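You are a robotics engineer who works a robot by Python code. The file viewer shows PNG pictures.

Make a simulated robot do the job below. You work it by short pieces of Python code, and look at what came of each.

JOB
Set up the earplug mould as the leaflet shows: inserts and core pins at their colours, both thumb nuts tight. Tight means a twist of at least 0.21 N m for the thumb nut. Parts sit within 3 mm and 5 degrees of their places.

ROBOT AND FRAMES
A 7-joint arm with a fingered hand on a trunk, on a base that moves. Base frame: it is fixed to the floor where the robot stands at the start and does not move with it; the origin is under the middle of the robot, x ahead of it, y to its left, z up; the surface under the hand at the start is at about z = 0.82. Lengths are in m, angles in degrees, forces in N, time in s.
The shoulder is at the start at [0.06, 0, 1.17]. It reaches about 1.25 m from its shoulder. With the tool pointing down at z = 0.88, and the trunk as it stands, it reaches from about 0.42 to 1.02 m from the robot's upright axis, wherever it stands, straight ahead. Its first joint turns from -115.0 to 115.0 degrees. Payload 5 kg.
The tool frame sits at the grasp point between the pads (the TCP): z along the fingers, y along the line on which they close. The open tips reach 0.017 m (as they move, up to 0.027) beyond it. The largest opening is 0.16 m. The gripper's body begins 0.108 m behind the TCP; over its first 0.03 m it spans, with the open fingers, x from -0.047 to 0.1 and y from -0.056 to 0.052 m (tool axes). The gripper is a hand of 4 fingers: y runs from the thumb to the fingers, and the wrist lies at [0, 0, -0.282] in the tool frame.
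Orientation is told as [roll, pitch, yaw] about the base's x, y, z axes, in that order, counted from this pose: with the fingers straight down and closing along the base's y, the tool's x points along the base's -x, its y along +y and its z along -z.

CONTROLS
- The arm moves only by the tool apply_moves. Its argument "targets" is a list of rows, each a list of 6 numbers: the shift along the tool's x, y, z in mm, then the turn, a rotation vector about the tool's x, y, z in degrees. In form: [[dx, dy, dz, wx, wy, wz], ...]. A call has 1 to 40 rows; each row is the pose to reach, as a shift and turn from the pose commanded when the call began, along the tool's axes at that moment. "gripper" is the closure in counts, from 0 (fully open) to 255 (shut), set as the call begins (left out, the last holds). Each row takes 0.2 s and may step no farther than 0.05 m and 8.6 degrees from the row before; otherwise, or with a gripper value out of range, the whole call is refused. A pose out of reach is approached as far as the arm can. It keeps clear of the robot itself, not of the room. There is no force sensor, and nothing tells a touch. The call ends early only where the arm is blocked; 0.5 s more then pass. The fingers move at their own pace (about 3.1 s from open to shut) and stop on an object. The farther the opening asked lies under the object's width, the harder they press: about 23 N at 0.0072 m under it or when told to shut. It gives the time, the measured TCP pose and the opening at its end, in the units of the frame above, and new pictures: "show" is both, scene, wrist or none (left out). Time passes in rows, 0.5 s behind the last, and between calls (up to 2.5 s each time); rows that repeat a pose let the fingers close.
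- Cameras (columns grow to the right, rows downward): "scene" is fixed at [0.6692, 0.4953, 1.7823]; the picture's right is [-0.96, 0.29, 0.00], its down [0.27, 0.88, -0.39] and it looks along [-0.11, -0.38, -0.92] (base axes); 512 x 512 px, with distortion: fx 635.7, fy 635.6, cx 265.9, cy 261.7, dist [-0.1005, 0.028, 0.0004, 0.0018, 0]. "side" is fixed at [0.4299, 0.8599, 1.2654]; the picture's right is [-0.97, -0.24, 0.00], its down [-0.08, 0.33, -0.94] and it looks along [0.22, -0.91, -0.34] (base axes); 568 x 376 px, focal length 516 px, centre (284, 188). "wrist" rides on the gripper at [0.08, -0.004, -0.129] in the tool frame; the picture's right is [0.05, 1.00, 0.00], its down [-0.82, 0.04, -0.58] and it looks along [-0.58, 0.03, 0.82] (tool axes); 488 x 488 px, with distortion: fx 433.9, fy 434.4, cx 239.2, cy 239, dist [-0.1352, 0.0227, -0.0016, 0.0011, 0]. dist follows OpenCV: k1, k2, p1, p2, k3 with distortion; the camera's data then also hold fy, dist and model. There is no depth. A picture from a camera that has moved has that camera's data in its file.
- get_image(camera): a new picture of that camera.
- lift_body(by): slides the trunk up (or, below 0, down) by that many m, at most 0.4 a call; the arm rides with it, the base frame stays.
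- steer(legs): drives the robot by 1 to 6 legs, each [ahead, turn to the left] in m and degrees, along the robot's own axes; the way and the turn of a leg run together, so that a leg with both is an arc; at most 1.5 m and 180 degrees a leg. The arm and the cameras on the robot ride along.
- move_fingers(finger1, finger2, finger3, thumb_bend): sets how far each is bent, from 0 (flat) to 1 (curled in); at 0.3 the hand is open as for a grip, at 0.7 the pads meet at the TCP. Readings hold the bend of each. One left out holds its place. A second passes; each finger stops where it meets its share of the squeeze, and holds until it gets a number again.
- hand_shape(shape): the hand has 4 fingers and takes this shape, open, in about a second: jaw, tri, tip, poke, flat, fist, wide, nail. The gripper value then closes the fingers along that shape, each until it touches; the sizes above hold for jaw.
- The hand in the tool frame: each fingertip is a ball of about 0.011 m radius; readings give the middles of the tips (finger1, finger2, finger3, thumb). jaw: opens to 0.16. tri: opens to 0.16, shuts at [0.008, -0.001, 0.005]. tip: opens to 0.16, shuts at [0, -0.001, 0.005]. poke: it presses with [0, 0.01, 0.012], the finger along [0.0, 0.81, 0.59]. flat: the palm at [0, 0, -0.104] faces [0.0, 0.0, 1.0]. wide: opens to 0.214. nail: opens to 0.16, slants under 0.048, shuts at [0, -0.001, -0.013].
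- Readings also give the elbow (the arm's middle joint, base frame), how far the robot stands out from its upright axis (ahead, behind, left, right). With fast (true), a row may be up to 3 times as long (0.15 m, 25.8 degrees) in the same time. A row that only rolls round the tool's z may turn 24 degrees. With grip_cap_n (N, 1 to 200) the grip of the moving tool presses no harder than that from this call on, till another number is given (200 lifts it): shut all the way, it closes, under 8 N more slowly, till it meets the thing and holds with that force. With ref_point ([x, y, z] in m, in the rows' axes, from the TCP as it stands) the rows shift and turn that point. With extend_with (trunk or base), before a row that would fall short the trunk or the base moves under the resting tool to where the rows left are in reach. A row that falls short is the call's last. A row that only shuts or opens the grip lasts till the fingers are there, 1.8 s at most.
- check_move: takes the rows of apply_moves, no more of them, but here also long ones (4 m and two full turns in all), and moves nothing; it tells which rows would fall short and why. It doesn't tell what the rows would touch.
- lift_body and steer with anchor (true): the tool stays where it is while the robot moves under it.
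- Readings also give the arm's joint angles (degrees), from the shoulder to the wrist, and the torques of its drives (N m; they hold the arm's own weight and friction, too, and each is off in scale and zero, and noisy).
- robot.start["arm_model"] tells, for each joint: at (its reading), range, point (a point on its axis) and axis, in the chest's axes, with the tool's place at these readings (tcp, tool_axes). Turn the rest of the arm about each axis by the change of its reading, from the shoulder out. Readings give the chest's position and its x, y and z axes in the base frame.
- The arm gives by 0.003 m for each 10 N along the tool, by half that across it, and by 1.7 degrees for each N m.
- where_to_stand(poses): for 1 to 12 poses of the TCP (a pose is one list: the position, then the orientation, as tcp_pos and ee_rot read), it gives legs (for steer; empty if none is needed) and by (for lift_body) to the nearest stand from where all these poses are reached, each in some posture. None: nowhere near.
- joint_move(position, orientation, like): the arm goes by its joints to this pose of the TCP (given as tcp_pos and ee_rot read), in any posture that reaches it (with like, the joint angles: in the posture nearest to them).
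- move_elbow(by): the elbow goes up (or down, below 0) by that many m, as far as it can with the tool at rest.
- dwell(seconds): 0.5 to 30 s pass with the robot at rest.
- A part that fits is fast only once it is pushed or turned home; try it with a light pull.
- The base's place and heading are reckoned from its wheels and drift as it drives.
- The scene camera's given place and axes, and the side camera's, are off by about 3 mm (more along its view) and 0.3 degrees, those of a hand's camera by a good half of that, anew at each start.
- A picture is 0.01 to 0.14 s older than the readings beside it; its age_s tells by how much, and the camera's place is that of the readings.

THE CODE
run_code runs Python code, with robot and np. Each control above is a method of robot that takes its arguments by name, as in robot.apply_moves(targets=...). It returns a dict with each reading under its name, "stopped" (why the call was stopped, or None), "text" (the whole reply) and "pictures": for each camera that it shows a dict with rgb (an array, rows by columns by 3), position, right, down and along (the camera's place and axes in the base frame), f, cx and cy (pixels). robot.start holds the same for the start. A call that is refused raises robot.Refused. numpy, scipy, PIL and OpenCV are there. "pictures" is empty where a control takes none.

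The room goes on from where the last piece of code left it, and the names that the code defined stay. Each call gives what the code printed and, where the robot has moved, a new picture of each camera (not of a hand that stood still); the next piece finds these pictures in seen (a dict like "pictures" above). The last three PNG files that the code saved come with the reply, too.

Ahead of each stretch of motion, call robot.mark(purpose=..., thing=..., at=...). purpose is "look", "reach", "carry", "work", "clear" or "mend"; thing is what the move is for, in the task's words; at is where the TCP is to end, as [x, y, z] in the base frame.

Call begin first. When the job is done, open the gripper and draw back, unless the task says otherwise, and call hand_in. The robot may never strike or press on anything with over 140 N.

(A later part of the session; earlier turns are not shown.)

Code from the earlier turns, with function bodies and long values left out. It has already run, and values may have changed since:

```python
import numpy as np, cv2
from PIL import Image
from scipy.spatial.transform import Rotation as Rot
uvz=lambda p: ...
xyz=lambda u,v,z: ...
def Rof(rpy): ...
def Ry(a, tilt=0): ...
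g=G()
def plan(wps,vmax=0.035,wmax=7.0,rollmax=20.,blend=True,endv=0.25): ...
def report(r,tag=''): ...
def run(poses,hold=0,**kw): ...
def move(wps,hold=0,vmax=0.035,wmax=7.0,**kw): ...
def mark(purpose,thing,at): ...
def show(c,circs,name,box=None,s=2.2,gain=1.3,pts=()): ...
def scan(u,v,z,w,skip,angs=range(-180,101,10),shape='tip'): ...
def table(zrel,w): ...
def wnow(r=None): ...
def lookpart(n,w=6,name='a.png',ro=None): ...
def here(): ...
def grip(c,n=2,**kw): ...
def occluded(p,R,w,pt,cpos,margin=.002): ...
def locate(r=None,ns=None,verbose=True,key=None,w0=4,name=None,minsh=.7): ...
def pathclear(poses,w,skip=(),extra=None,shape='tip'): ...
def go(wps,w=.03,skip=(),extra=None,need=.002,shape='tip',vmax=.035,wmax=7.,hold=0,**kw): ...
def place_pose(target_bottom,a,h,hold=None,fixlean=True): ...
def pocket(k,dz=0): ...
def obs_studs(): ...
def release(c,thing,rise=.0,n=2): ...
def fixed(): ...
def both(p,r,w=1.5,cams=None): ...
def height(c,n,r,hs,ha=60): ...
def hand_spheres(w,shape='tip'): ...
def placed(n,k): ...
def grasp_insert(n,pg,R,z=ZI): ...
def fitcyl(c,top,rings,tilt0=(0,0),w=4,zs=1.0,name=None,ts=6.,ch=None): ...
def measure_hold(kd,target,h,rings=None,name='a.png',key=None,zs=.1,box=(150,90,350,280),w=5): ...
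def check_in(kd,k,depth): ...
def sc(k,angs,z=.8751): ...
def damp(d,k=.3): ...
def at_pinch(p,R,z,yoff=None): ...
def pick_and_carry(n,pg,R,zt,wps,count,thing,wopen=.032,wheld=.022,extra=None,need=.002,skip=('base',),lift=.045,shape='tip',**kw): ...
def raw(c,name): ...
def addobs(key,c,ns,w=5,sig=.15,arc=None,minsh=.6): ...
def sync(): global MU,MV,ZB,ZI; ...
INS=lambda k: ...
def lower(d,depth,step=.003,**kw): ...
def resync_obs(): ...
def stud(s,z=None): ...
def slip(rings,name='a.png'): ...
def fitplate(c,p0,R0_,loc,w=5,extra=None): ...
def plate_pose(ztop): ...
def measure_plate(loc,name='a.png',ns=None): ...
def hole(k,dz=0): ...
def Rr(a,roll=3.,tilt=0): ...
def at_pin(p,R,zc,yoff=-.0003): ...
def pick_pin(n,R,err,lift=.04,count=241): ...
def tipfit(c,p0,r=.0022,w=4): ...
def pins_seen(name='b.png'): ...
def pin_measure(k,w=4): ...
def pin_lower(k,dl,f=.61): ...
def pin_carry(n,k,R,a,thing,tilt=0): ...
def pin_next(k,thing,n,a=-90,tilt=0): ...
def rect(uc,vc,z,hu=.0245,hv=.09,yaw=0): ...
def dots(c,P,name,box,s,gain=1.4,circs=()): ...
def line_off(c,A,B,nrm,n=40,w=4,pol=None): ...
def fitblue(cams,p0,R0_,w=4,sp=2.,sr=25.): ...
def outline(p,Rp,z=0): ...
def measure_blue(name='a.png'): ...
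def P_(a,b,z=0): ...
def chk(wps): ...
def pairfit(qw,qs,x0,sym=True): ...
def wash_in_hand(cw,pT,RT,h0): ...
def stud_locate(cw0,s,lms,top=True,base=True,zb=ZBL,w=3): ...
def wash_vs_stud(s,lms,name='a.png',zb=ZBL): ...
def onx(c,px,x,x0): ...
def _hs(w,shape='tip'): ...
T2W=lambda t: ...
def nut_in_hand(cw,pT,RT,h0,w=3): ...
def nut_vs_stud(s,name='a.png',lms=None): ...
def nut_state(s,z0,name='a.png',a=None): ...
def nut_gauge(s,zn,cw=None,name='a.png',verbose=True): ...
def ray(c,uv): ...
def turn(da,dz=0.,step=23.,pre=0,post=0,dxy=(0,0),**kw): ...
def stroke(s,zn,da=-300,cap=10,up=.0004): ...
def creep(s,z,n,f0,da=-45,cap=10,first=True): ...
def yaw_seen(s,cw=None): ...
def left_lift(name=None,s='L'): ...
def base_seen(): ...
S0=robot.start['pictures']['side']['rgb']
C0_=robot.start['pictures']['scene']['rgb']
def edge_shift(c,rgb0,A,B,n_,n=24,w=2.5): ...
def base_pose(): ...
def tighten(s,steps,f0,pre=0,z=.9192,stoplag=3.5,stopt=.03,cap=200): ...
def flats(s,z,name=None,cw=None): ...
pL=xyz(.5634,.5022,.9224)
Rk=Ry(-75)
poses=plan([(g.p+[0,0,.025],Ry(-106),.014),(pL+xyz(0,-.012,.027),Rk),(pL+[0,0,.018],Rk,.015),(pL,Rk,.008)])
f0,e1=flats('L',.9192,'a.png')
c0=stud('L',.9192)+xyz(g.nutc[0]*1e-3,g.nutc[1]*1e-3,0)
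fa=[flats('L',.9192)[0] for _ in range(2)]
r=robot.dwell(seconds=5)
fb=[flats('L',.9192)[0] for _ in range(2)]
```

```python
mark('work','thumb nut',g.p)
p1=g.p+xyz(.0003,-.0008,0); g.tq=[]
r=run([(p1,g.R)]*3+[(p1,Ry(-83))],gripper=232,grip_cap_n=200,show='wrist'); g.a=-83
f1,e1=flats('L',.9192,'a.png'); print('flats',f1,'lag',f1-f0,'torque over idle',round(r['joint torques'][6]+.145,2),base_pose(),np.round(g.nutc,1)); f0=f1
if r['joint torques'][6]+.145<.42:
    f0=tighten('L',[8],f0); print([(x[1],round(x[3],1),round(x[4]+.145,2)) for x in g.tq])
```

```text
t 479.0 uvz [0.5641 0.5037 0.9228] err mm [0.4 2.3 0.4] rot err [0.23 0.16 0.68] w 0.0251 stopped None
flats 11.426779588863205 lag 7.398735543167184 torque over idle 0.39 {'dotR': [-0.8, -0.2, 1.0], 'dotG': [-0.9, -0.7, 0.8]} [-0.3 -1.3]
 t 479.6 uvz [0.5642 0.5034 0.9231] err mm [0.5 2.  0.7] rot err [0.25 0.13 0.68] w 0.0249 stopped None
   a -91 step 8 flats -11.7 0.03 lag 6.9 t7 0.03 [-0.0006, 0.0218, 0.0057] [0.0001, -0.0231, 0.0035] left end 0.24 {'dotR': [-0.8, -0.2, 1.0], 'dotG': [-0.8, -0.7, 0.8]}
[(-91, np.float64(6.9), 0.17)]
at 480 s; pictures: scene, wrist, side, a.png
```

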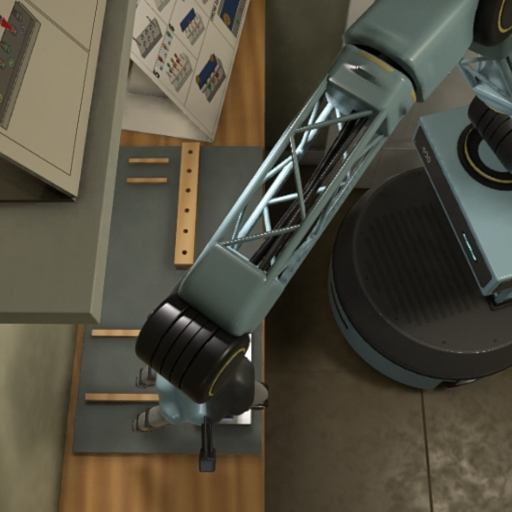

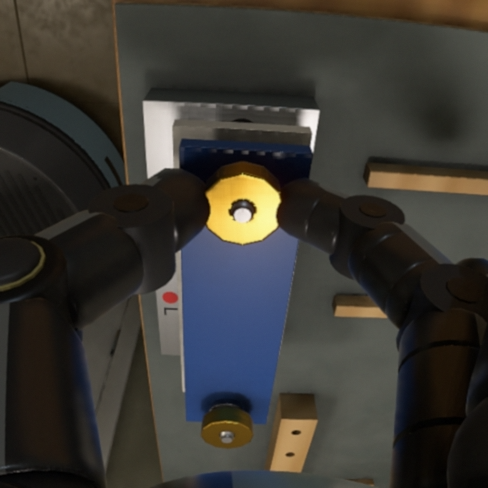

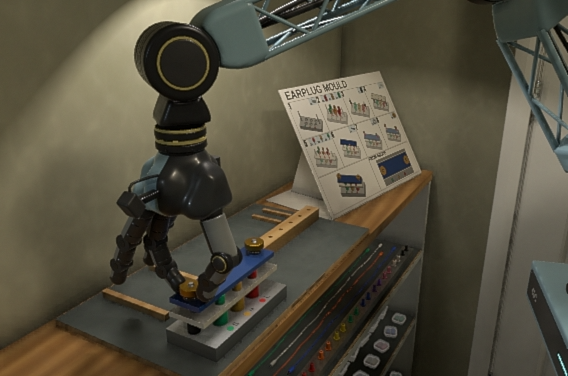

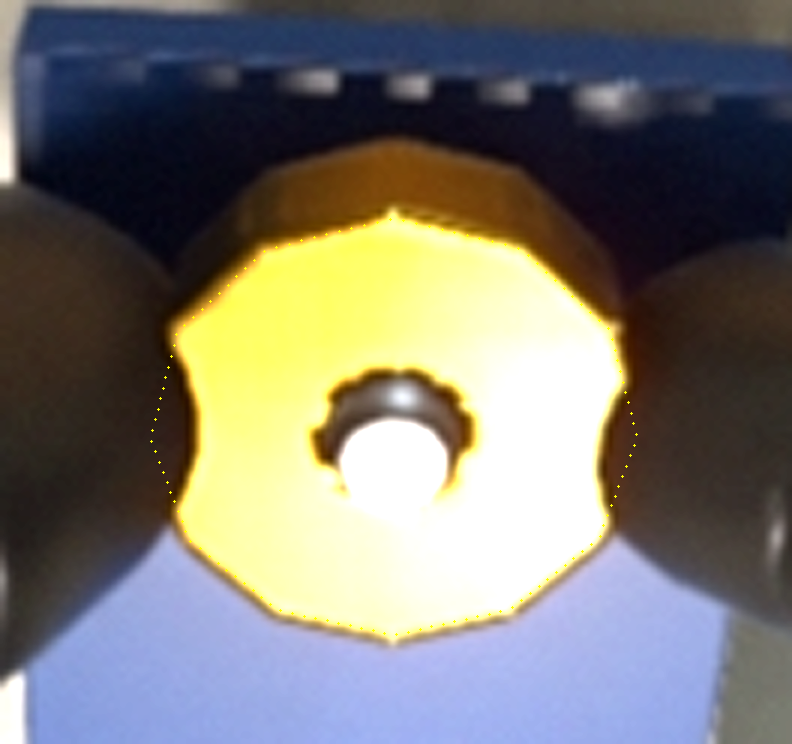

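```python
pE=xyz(.44,.33,1.02); Rk=g.R.copy()
mark('clear','thumb nut',pE)
r=run([here()]*2+plan([(g.p+[0,0,.034],Rk,.014)]),gripper=188); print(r['joint torques'])
r=move([(xyz(.53,.47,.972),Rk),(pE,Ry(-75))],vmax=.025,hold=2,gripper=0,show='wrist')
fS,fC=fixed()
show(fS,[],'a.png',(155,220,300,365),7.5,1.5); show(fC,[],'b.png',(65,130,275,460),3.4,1.3)
print(r['grip_width'],base_pose(),left_lift())
```

```text
t 482.9 uvz [0.5652 0.5033 0.9559] err mm [ 1.5  1.9 -0.5] rot err [0.16 0.16 0.28] w 0.0414 stopped None
[-0.21, -35.95, 1.19, -14.28, -0.24, -0.4, -0.07]
 t 485.4 uvz [0.4413 0.3313 1.0193] err mm [ 1.3  1.3 -0.7] rot err [ 0.19 -0.21 -0.12] w 0.16 stopped None
0.16 {'dotR': [-0.9, -0.1, 1.0], 'dotG': [-0.8, -0.5, 0.9]} 0.09
at 485 s; pictures: scene, wrist, side, a.png, b.png
```

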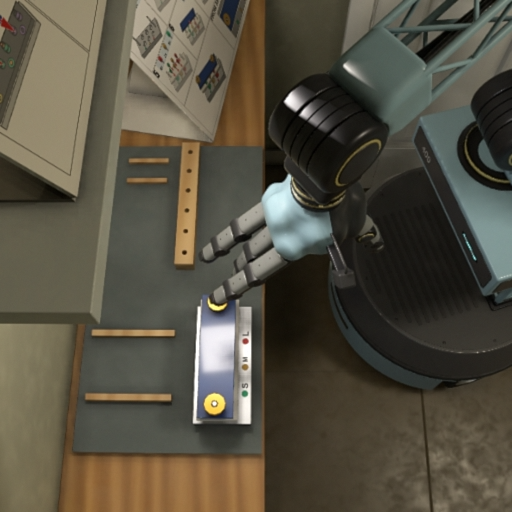

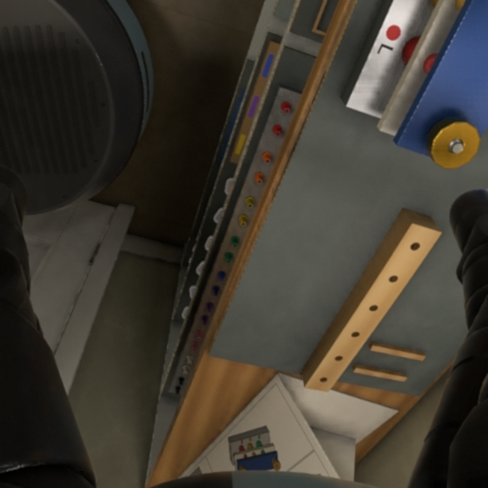

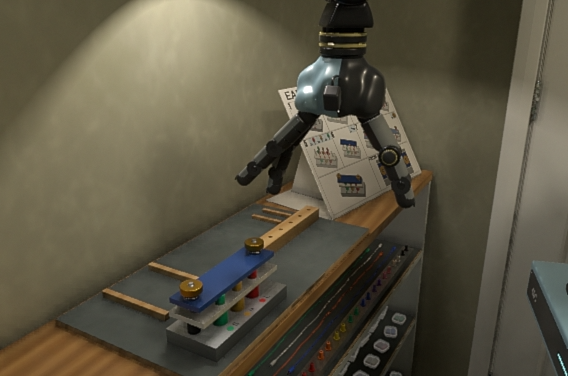

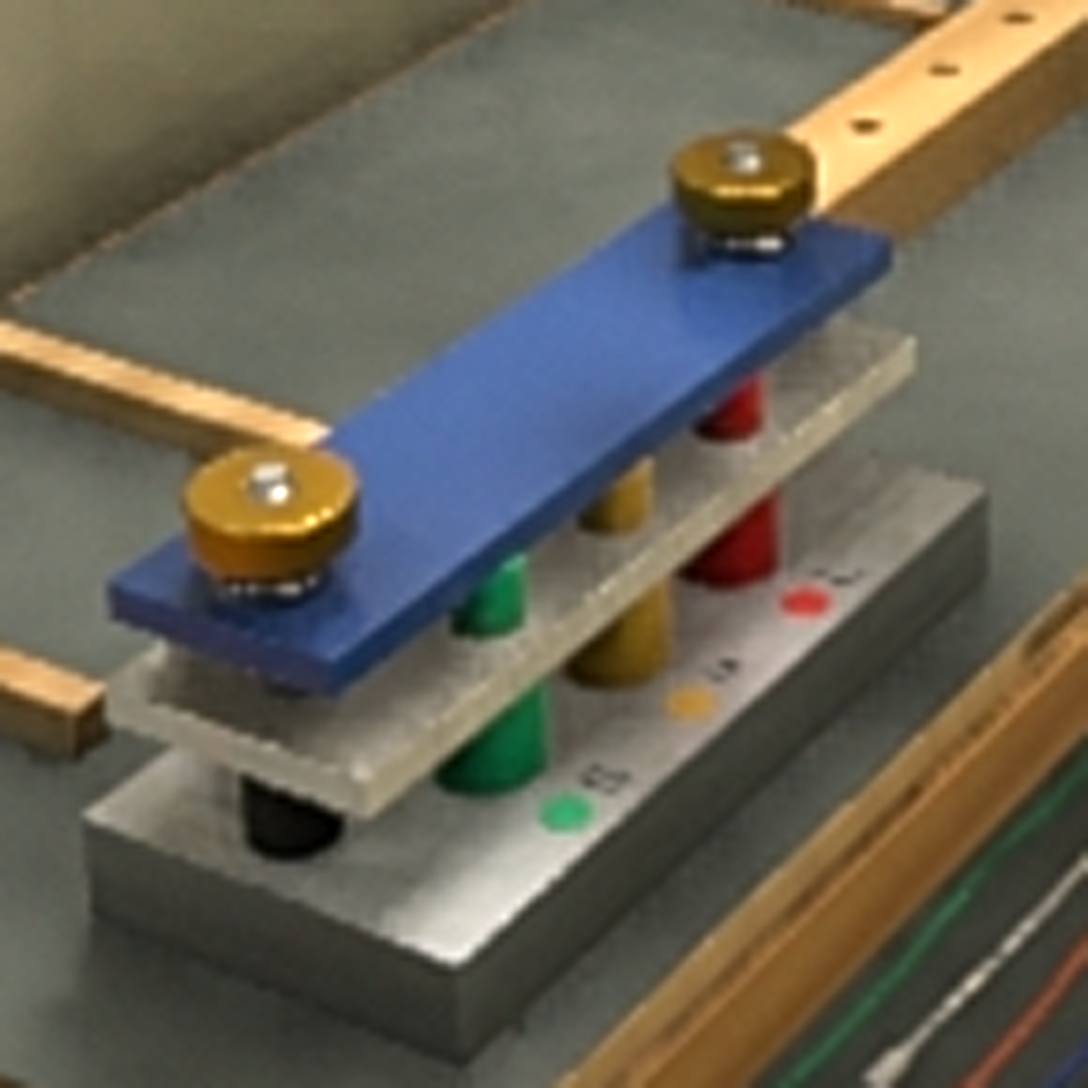

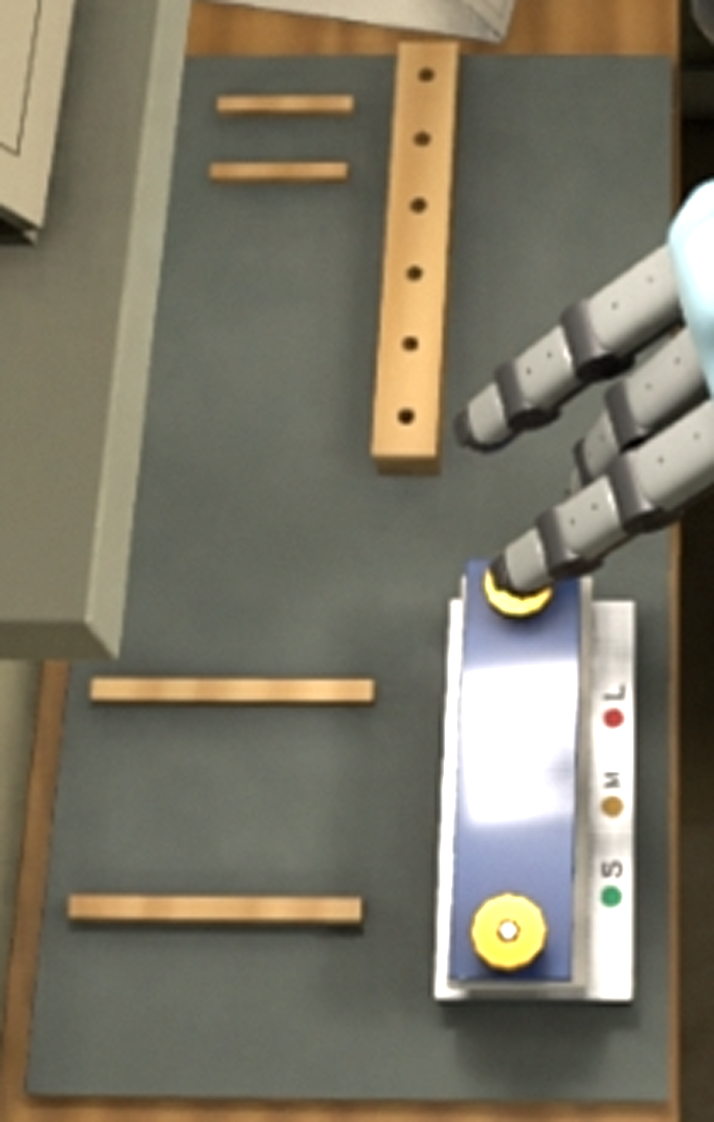

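```python
a=np.hstack([C0_[0:470,50:290],fC['rgb'][0:470,50:290]]); Image.fromarray(np.clip(cv2.resize(a,None,fx=2.4,fy=2.4,interpolation=cv2.INTER_CUBIC)*1.25,0,255).astype(np.uint8)).save('a.png')
b=np.hstack([S0[60:376,40:450],fS['rgb'][60:376,40:450]]); Image.fromarray(np.clip(cv2.resize(b,None,fx=2.3,fy=2.3,interpolation=cv2.INTER_CUBIC)*1.4,0,255).astype(np.uint8)).save('b.png')
```

```text
at 485 s; pictures: a.png, b.png
```

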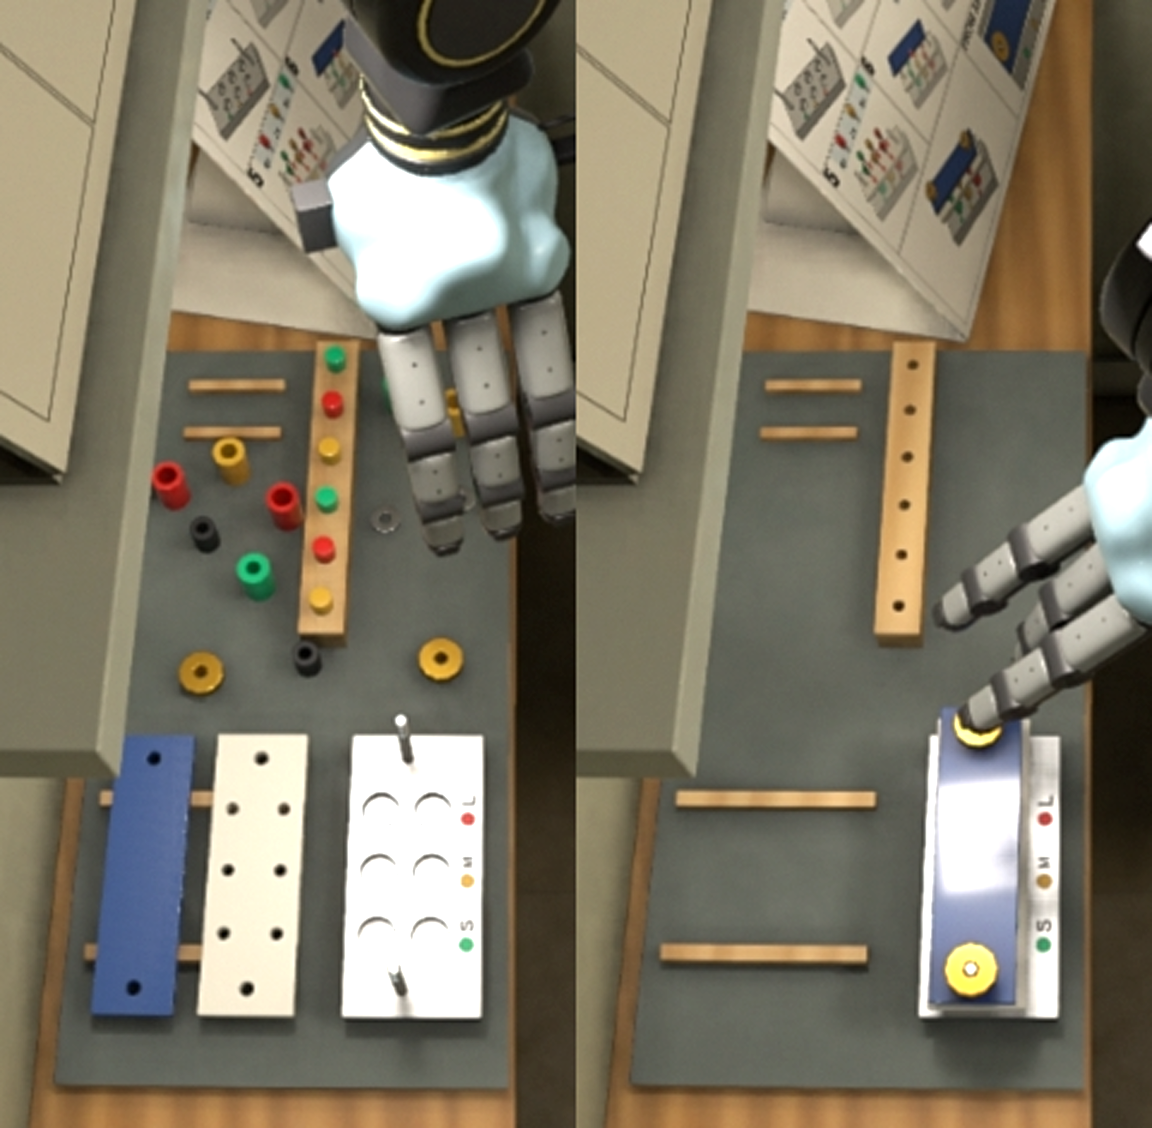

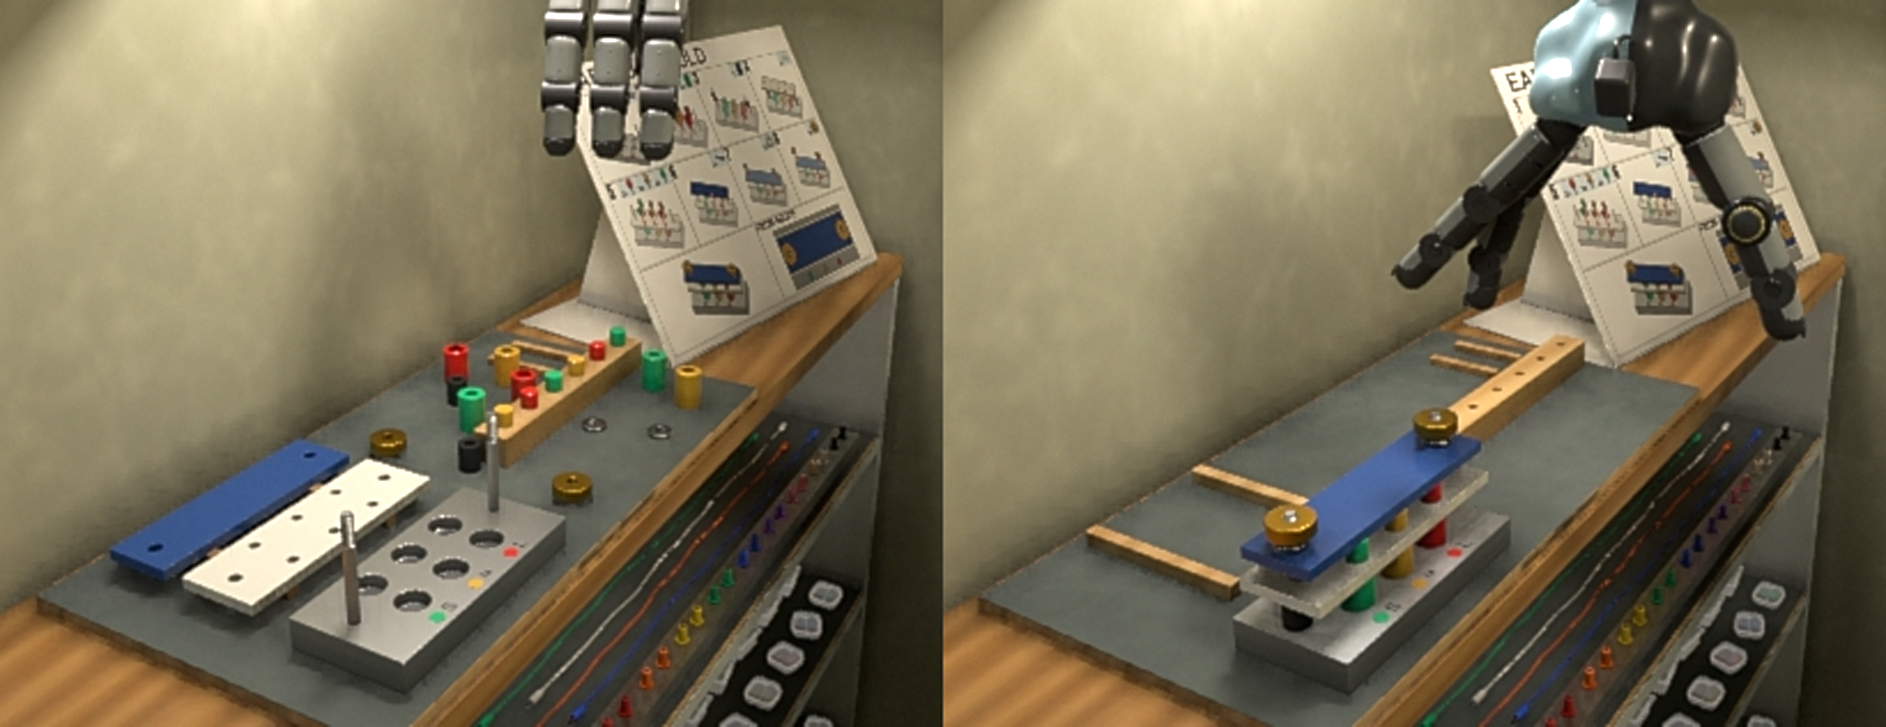

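Request:
hand_in()

```text
Handed in.
```

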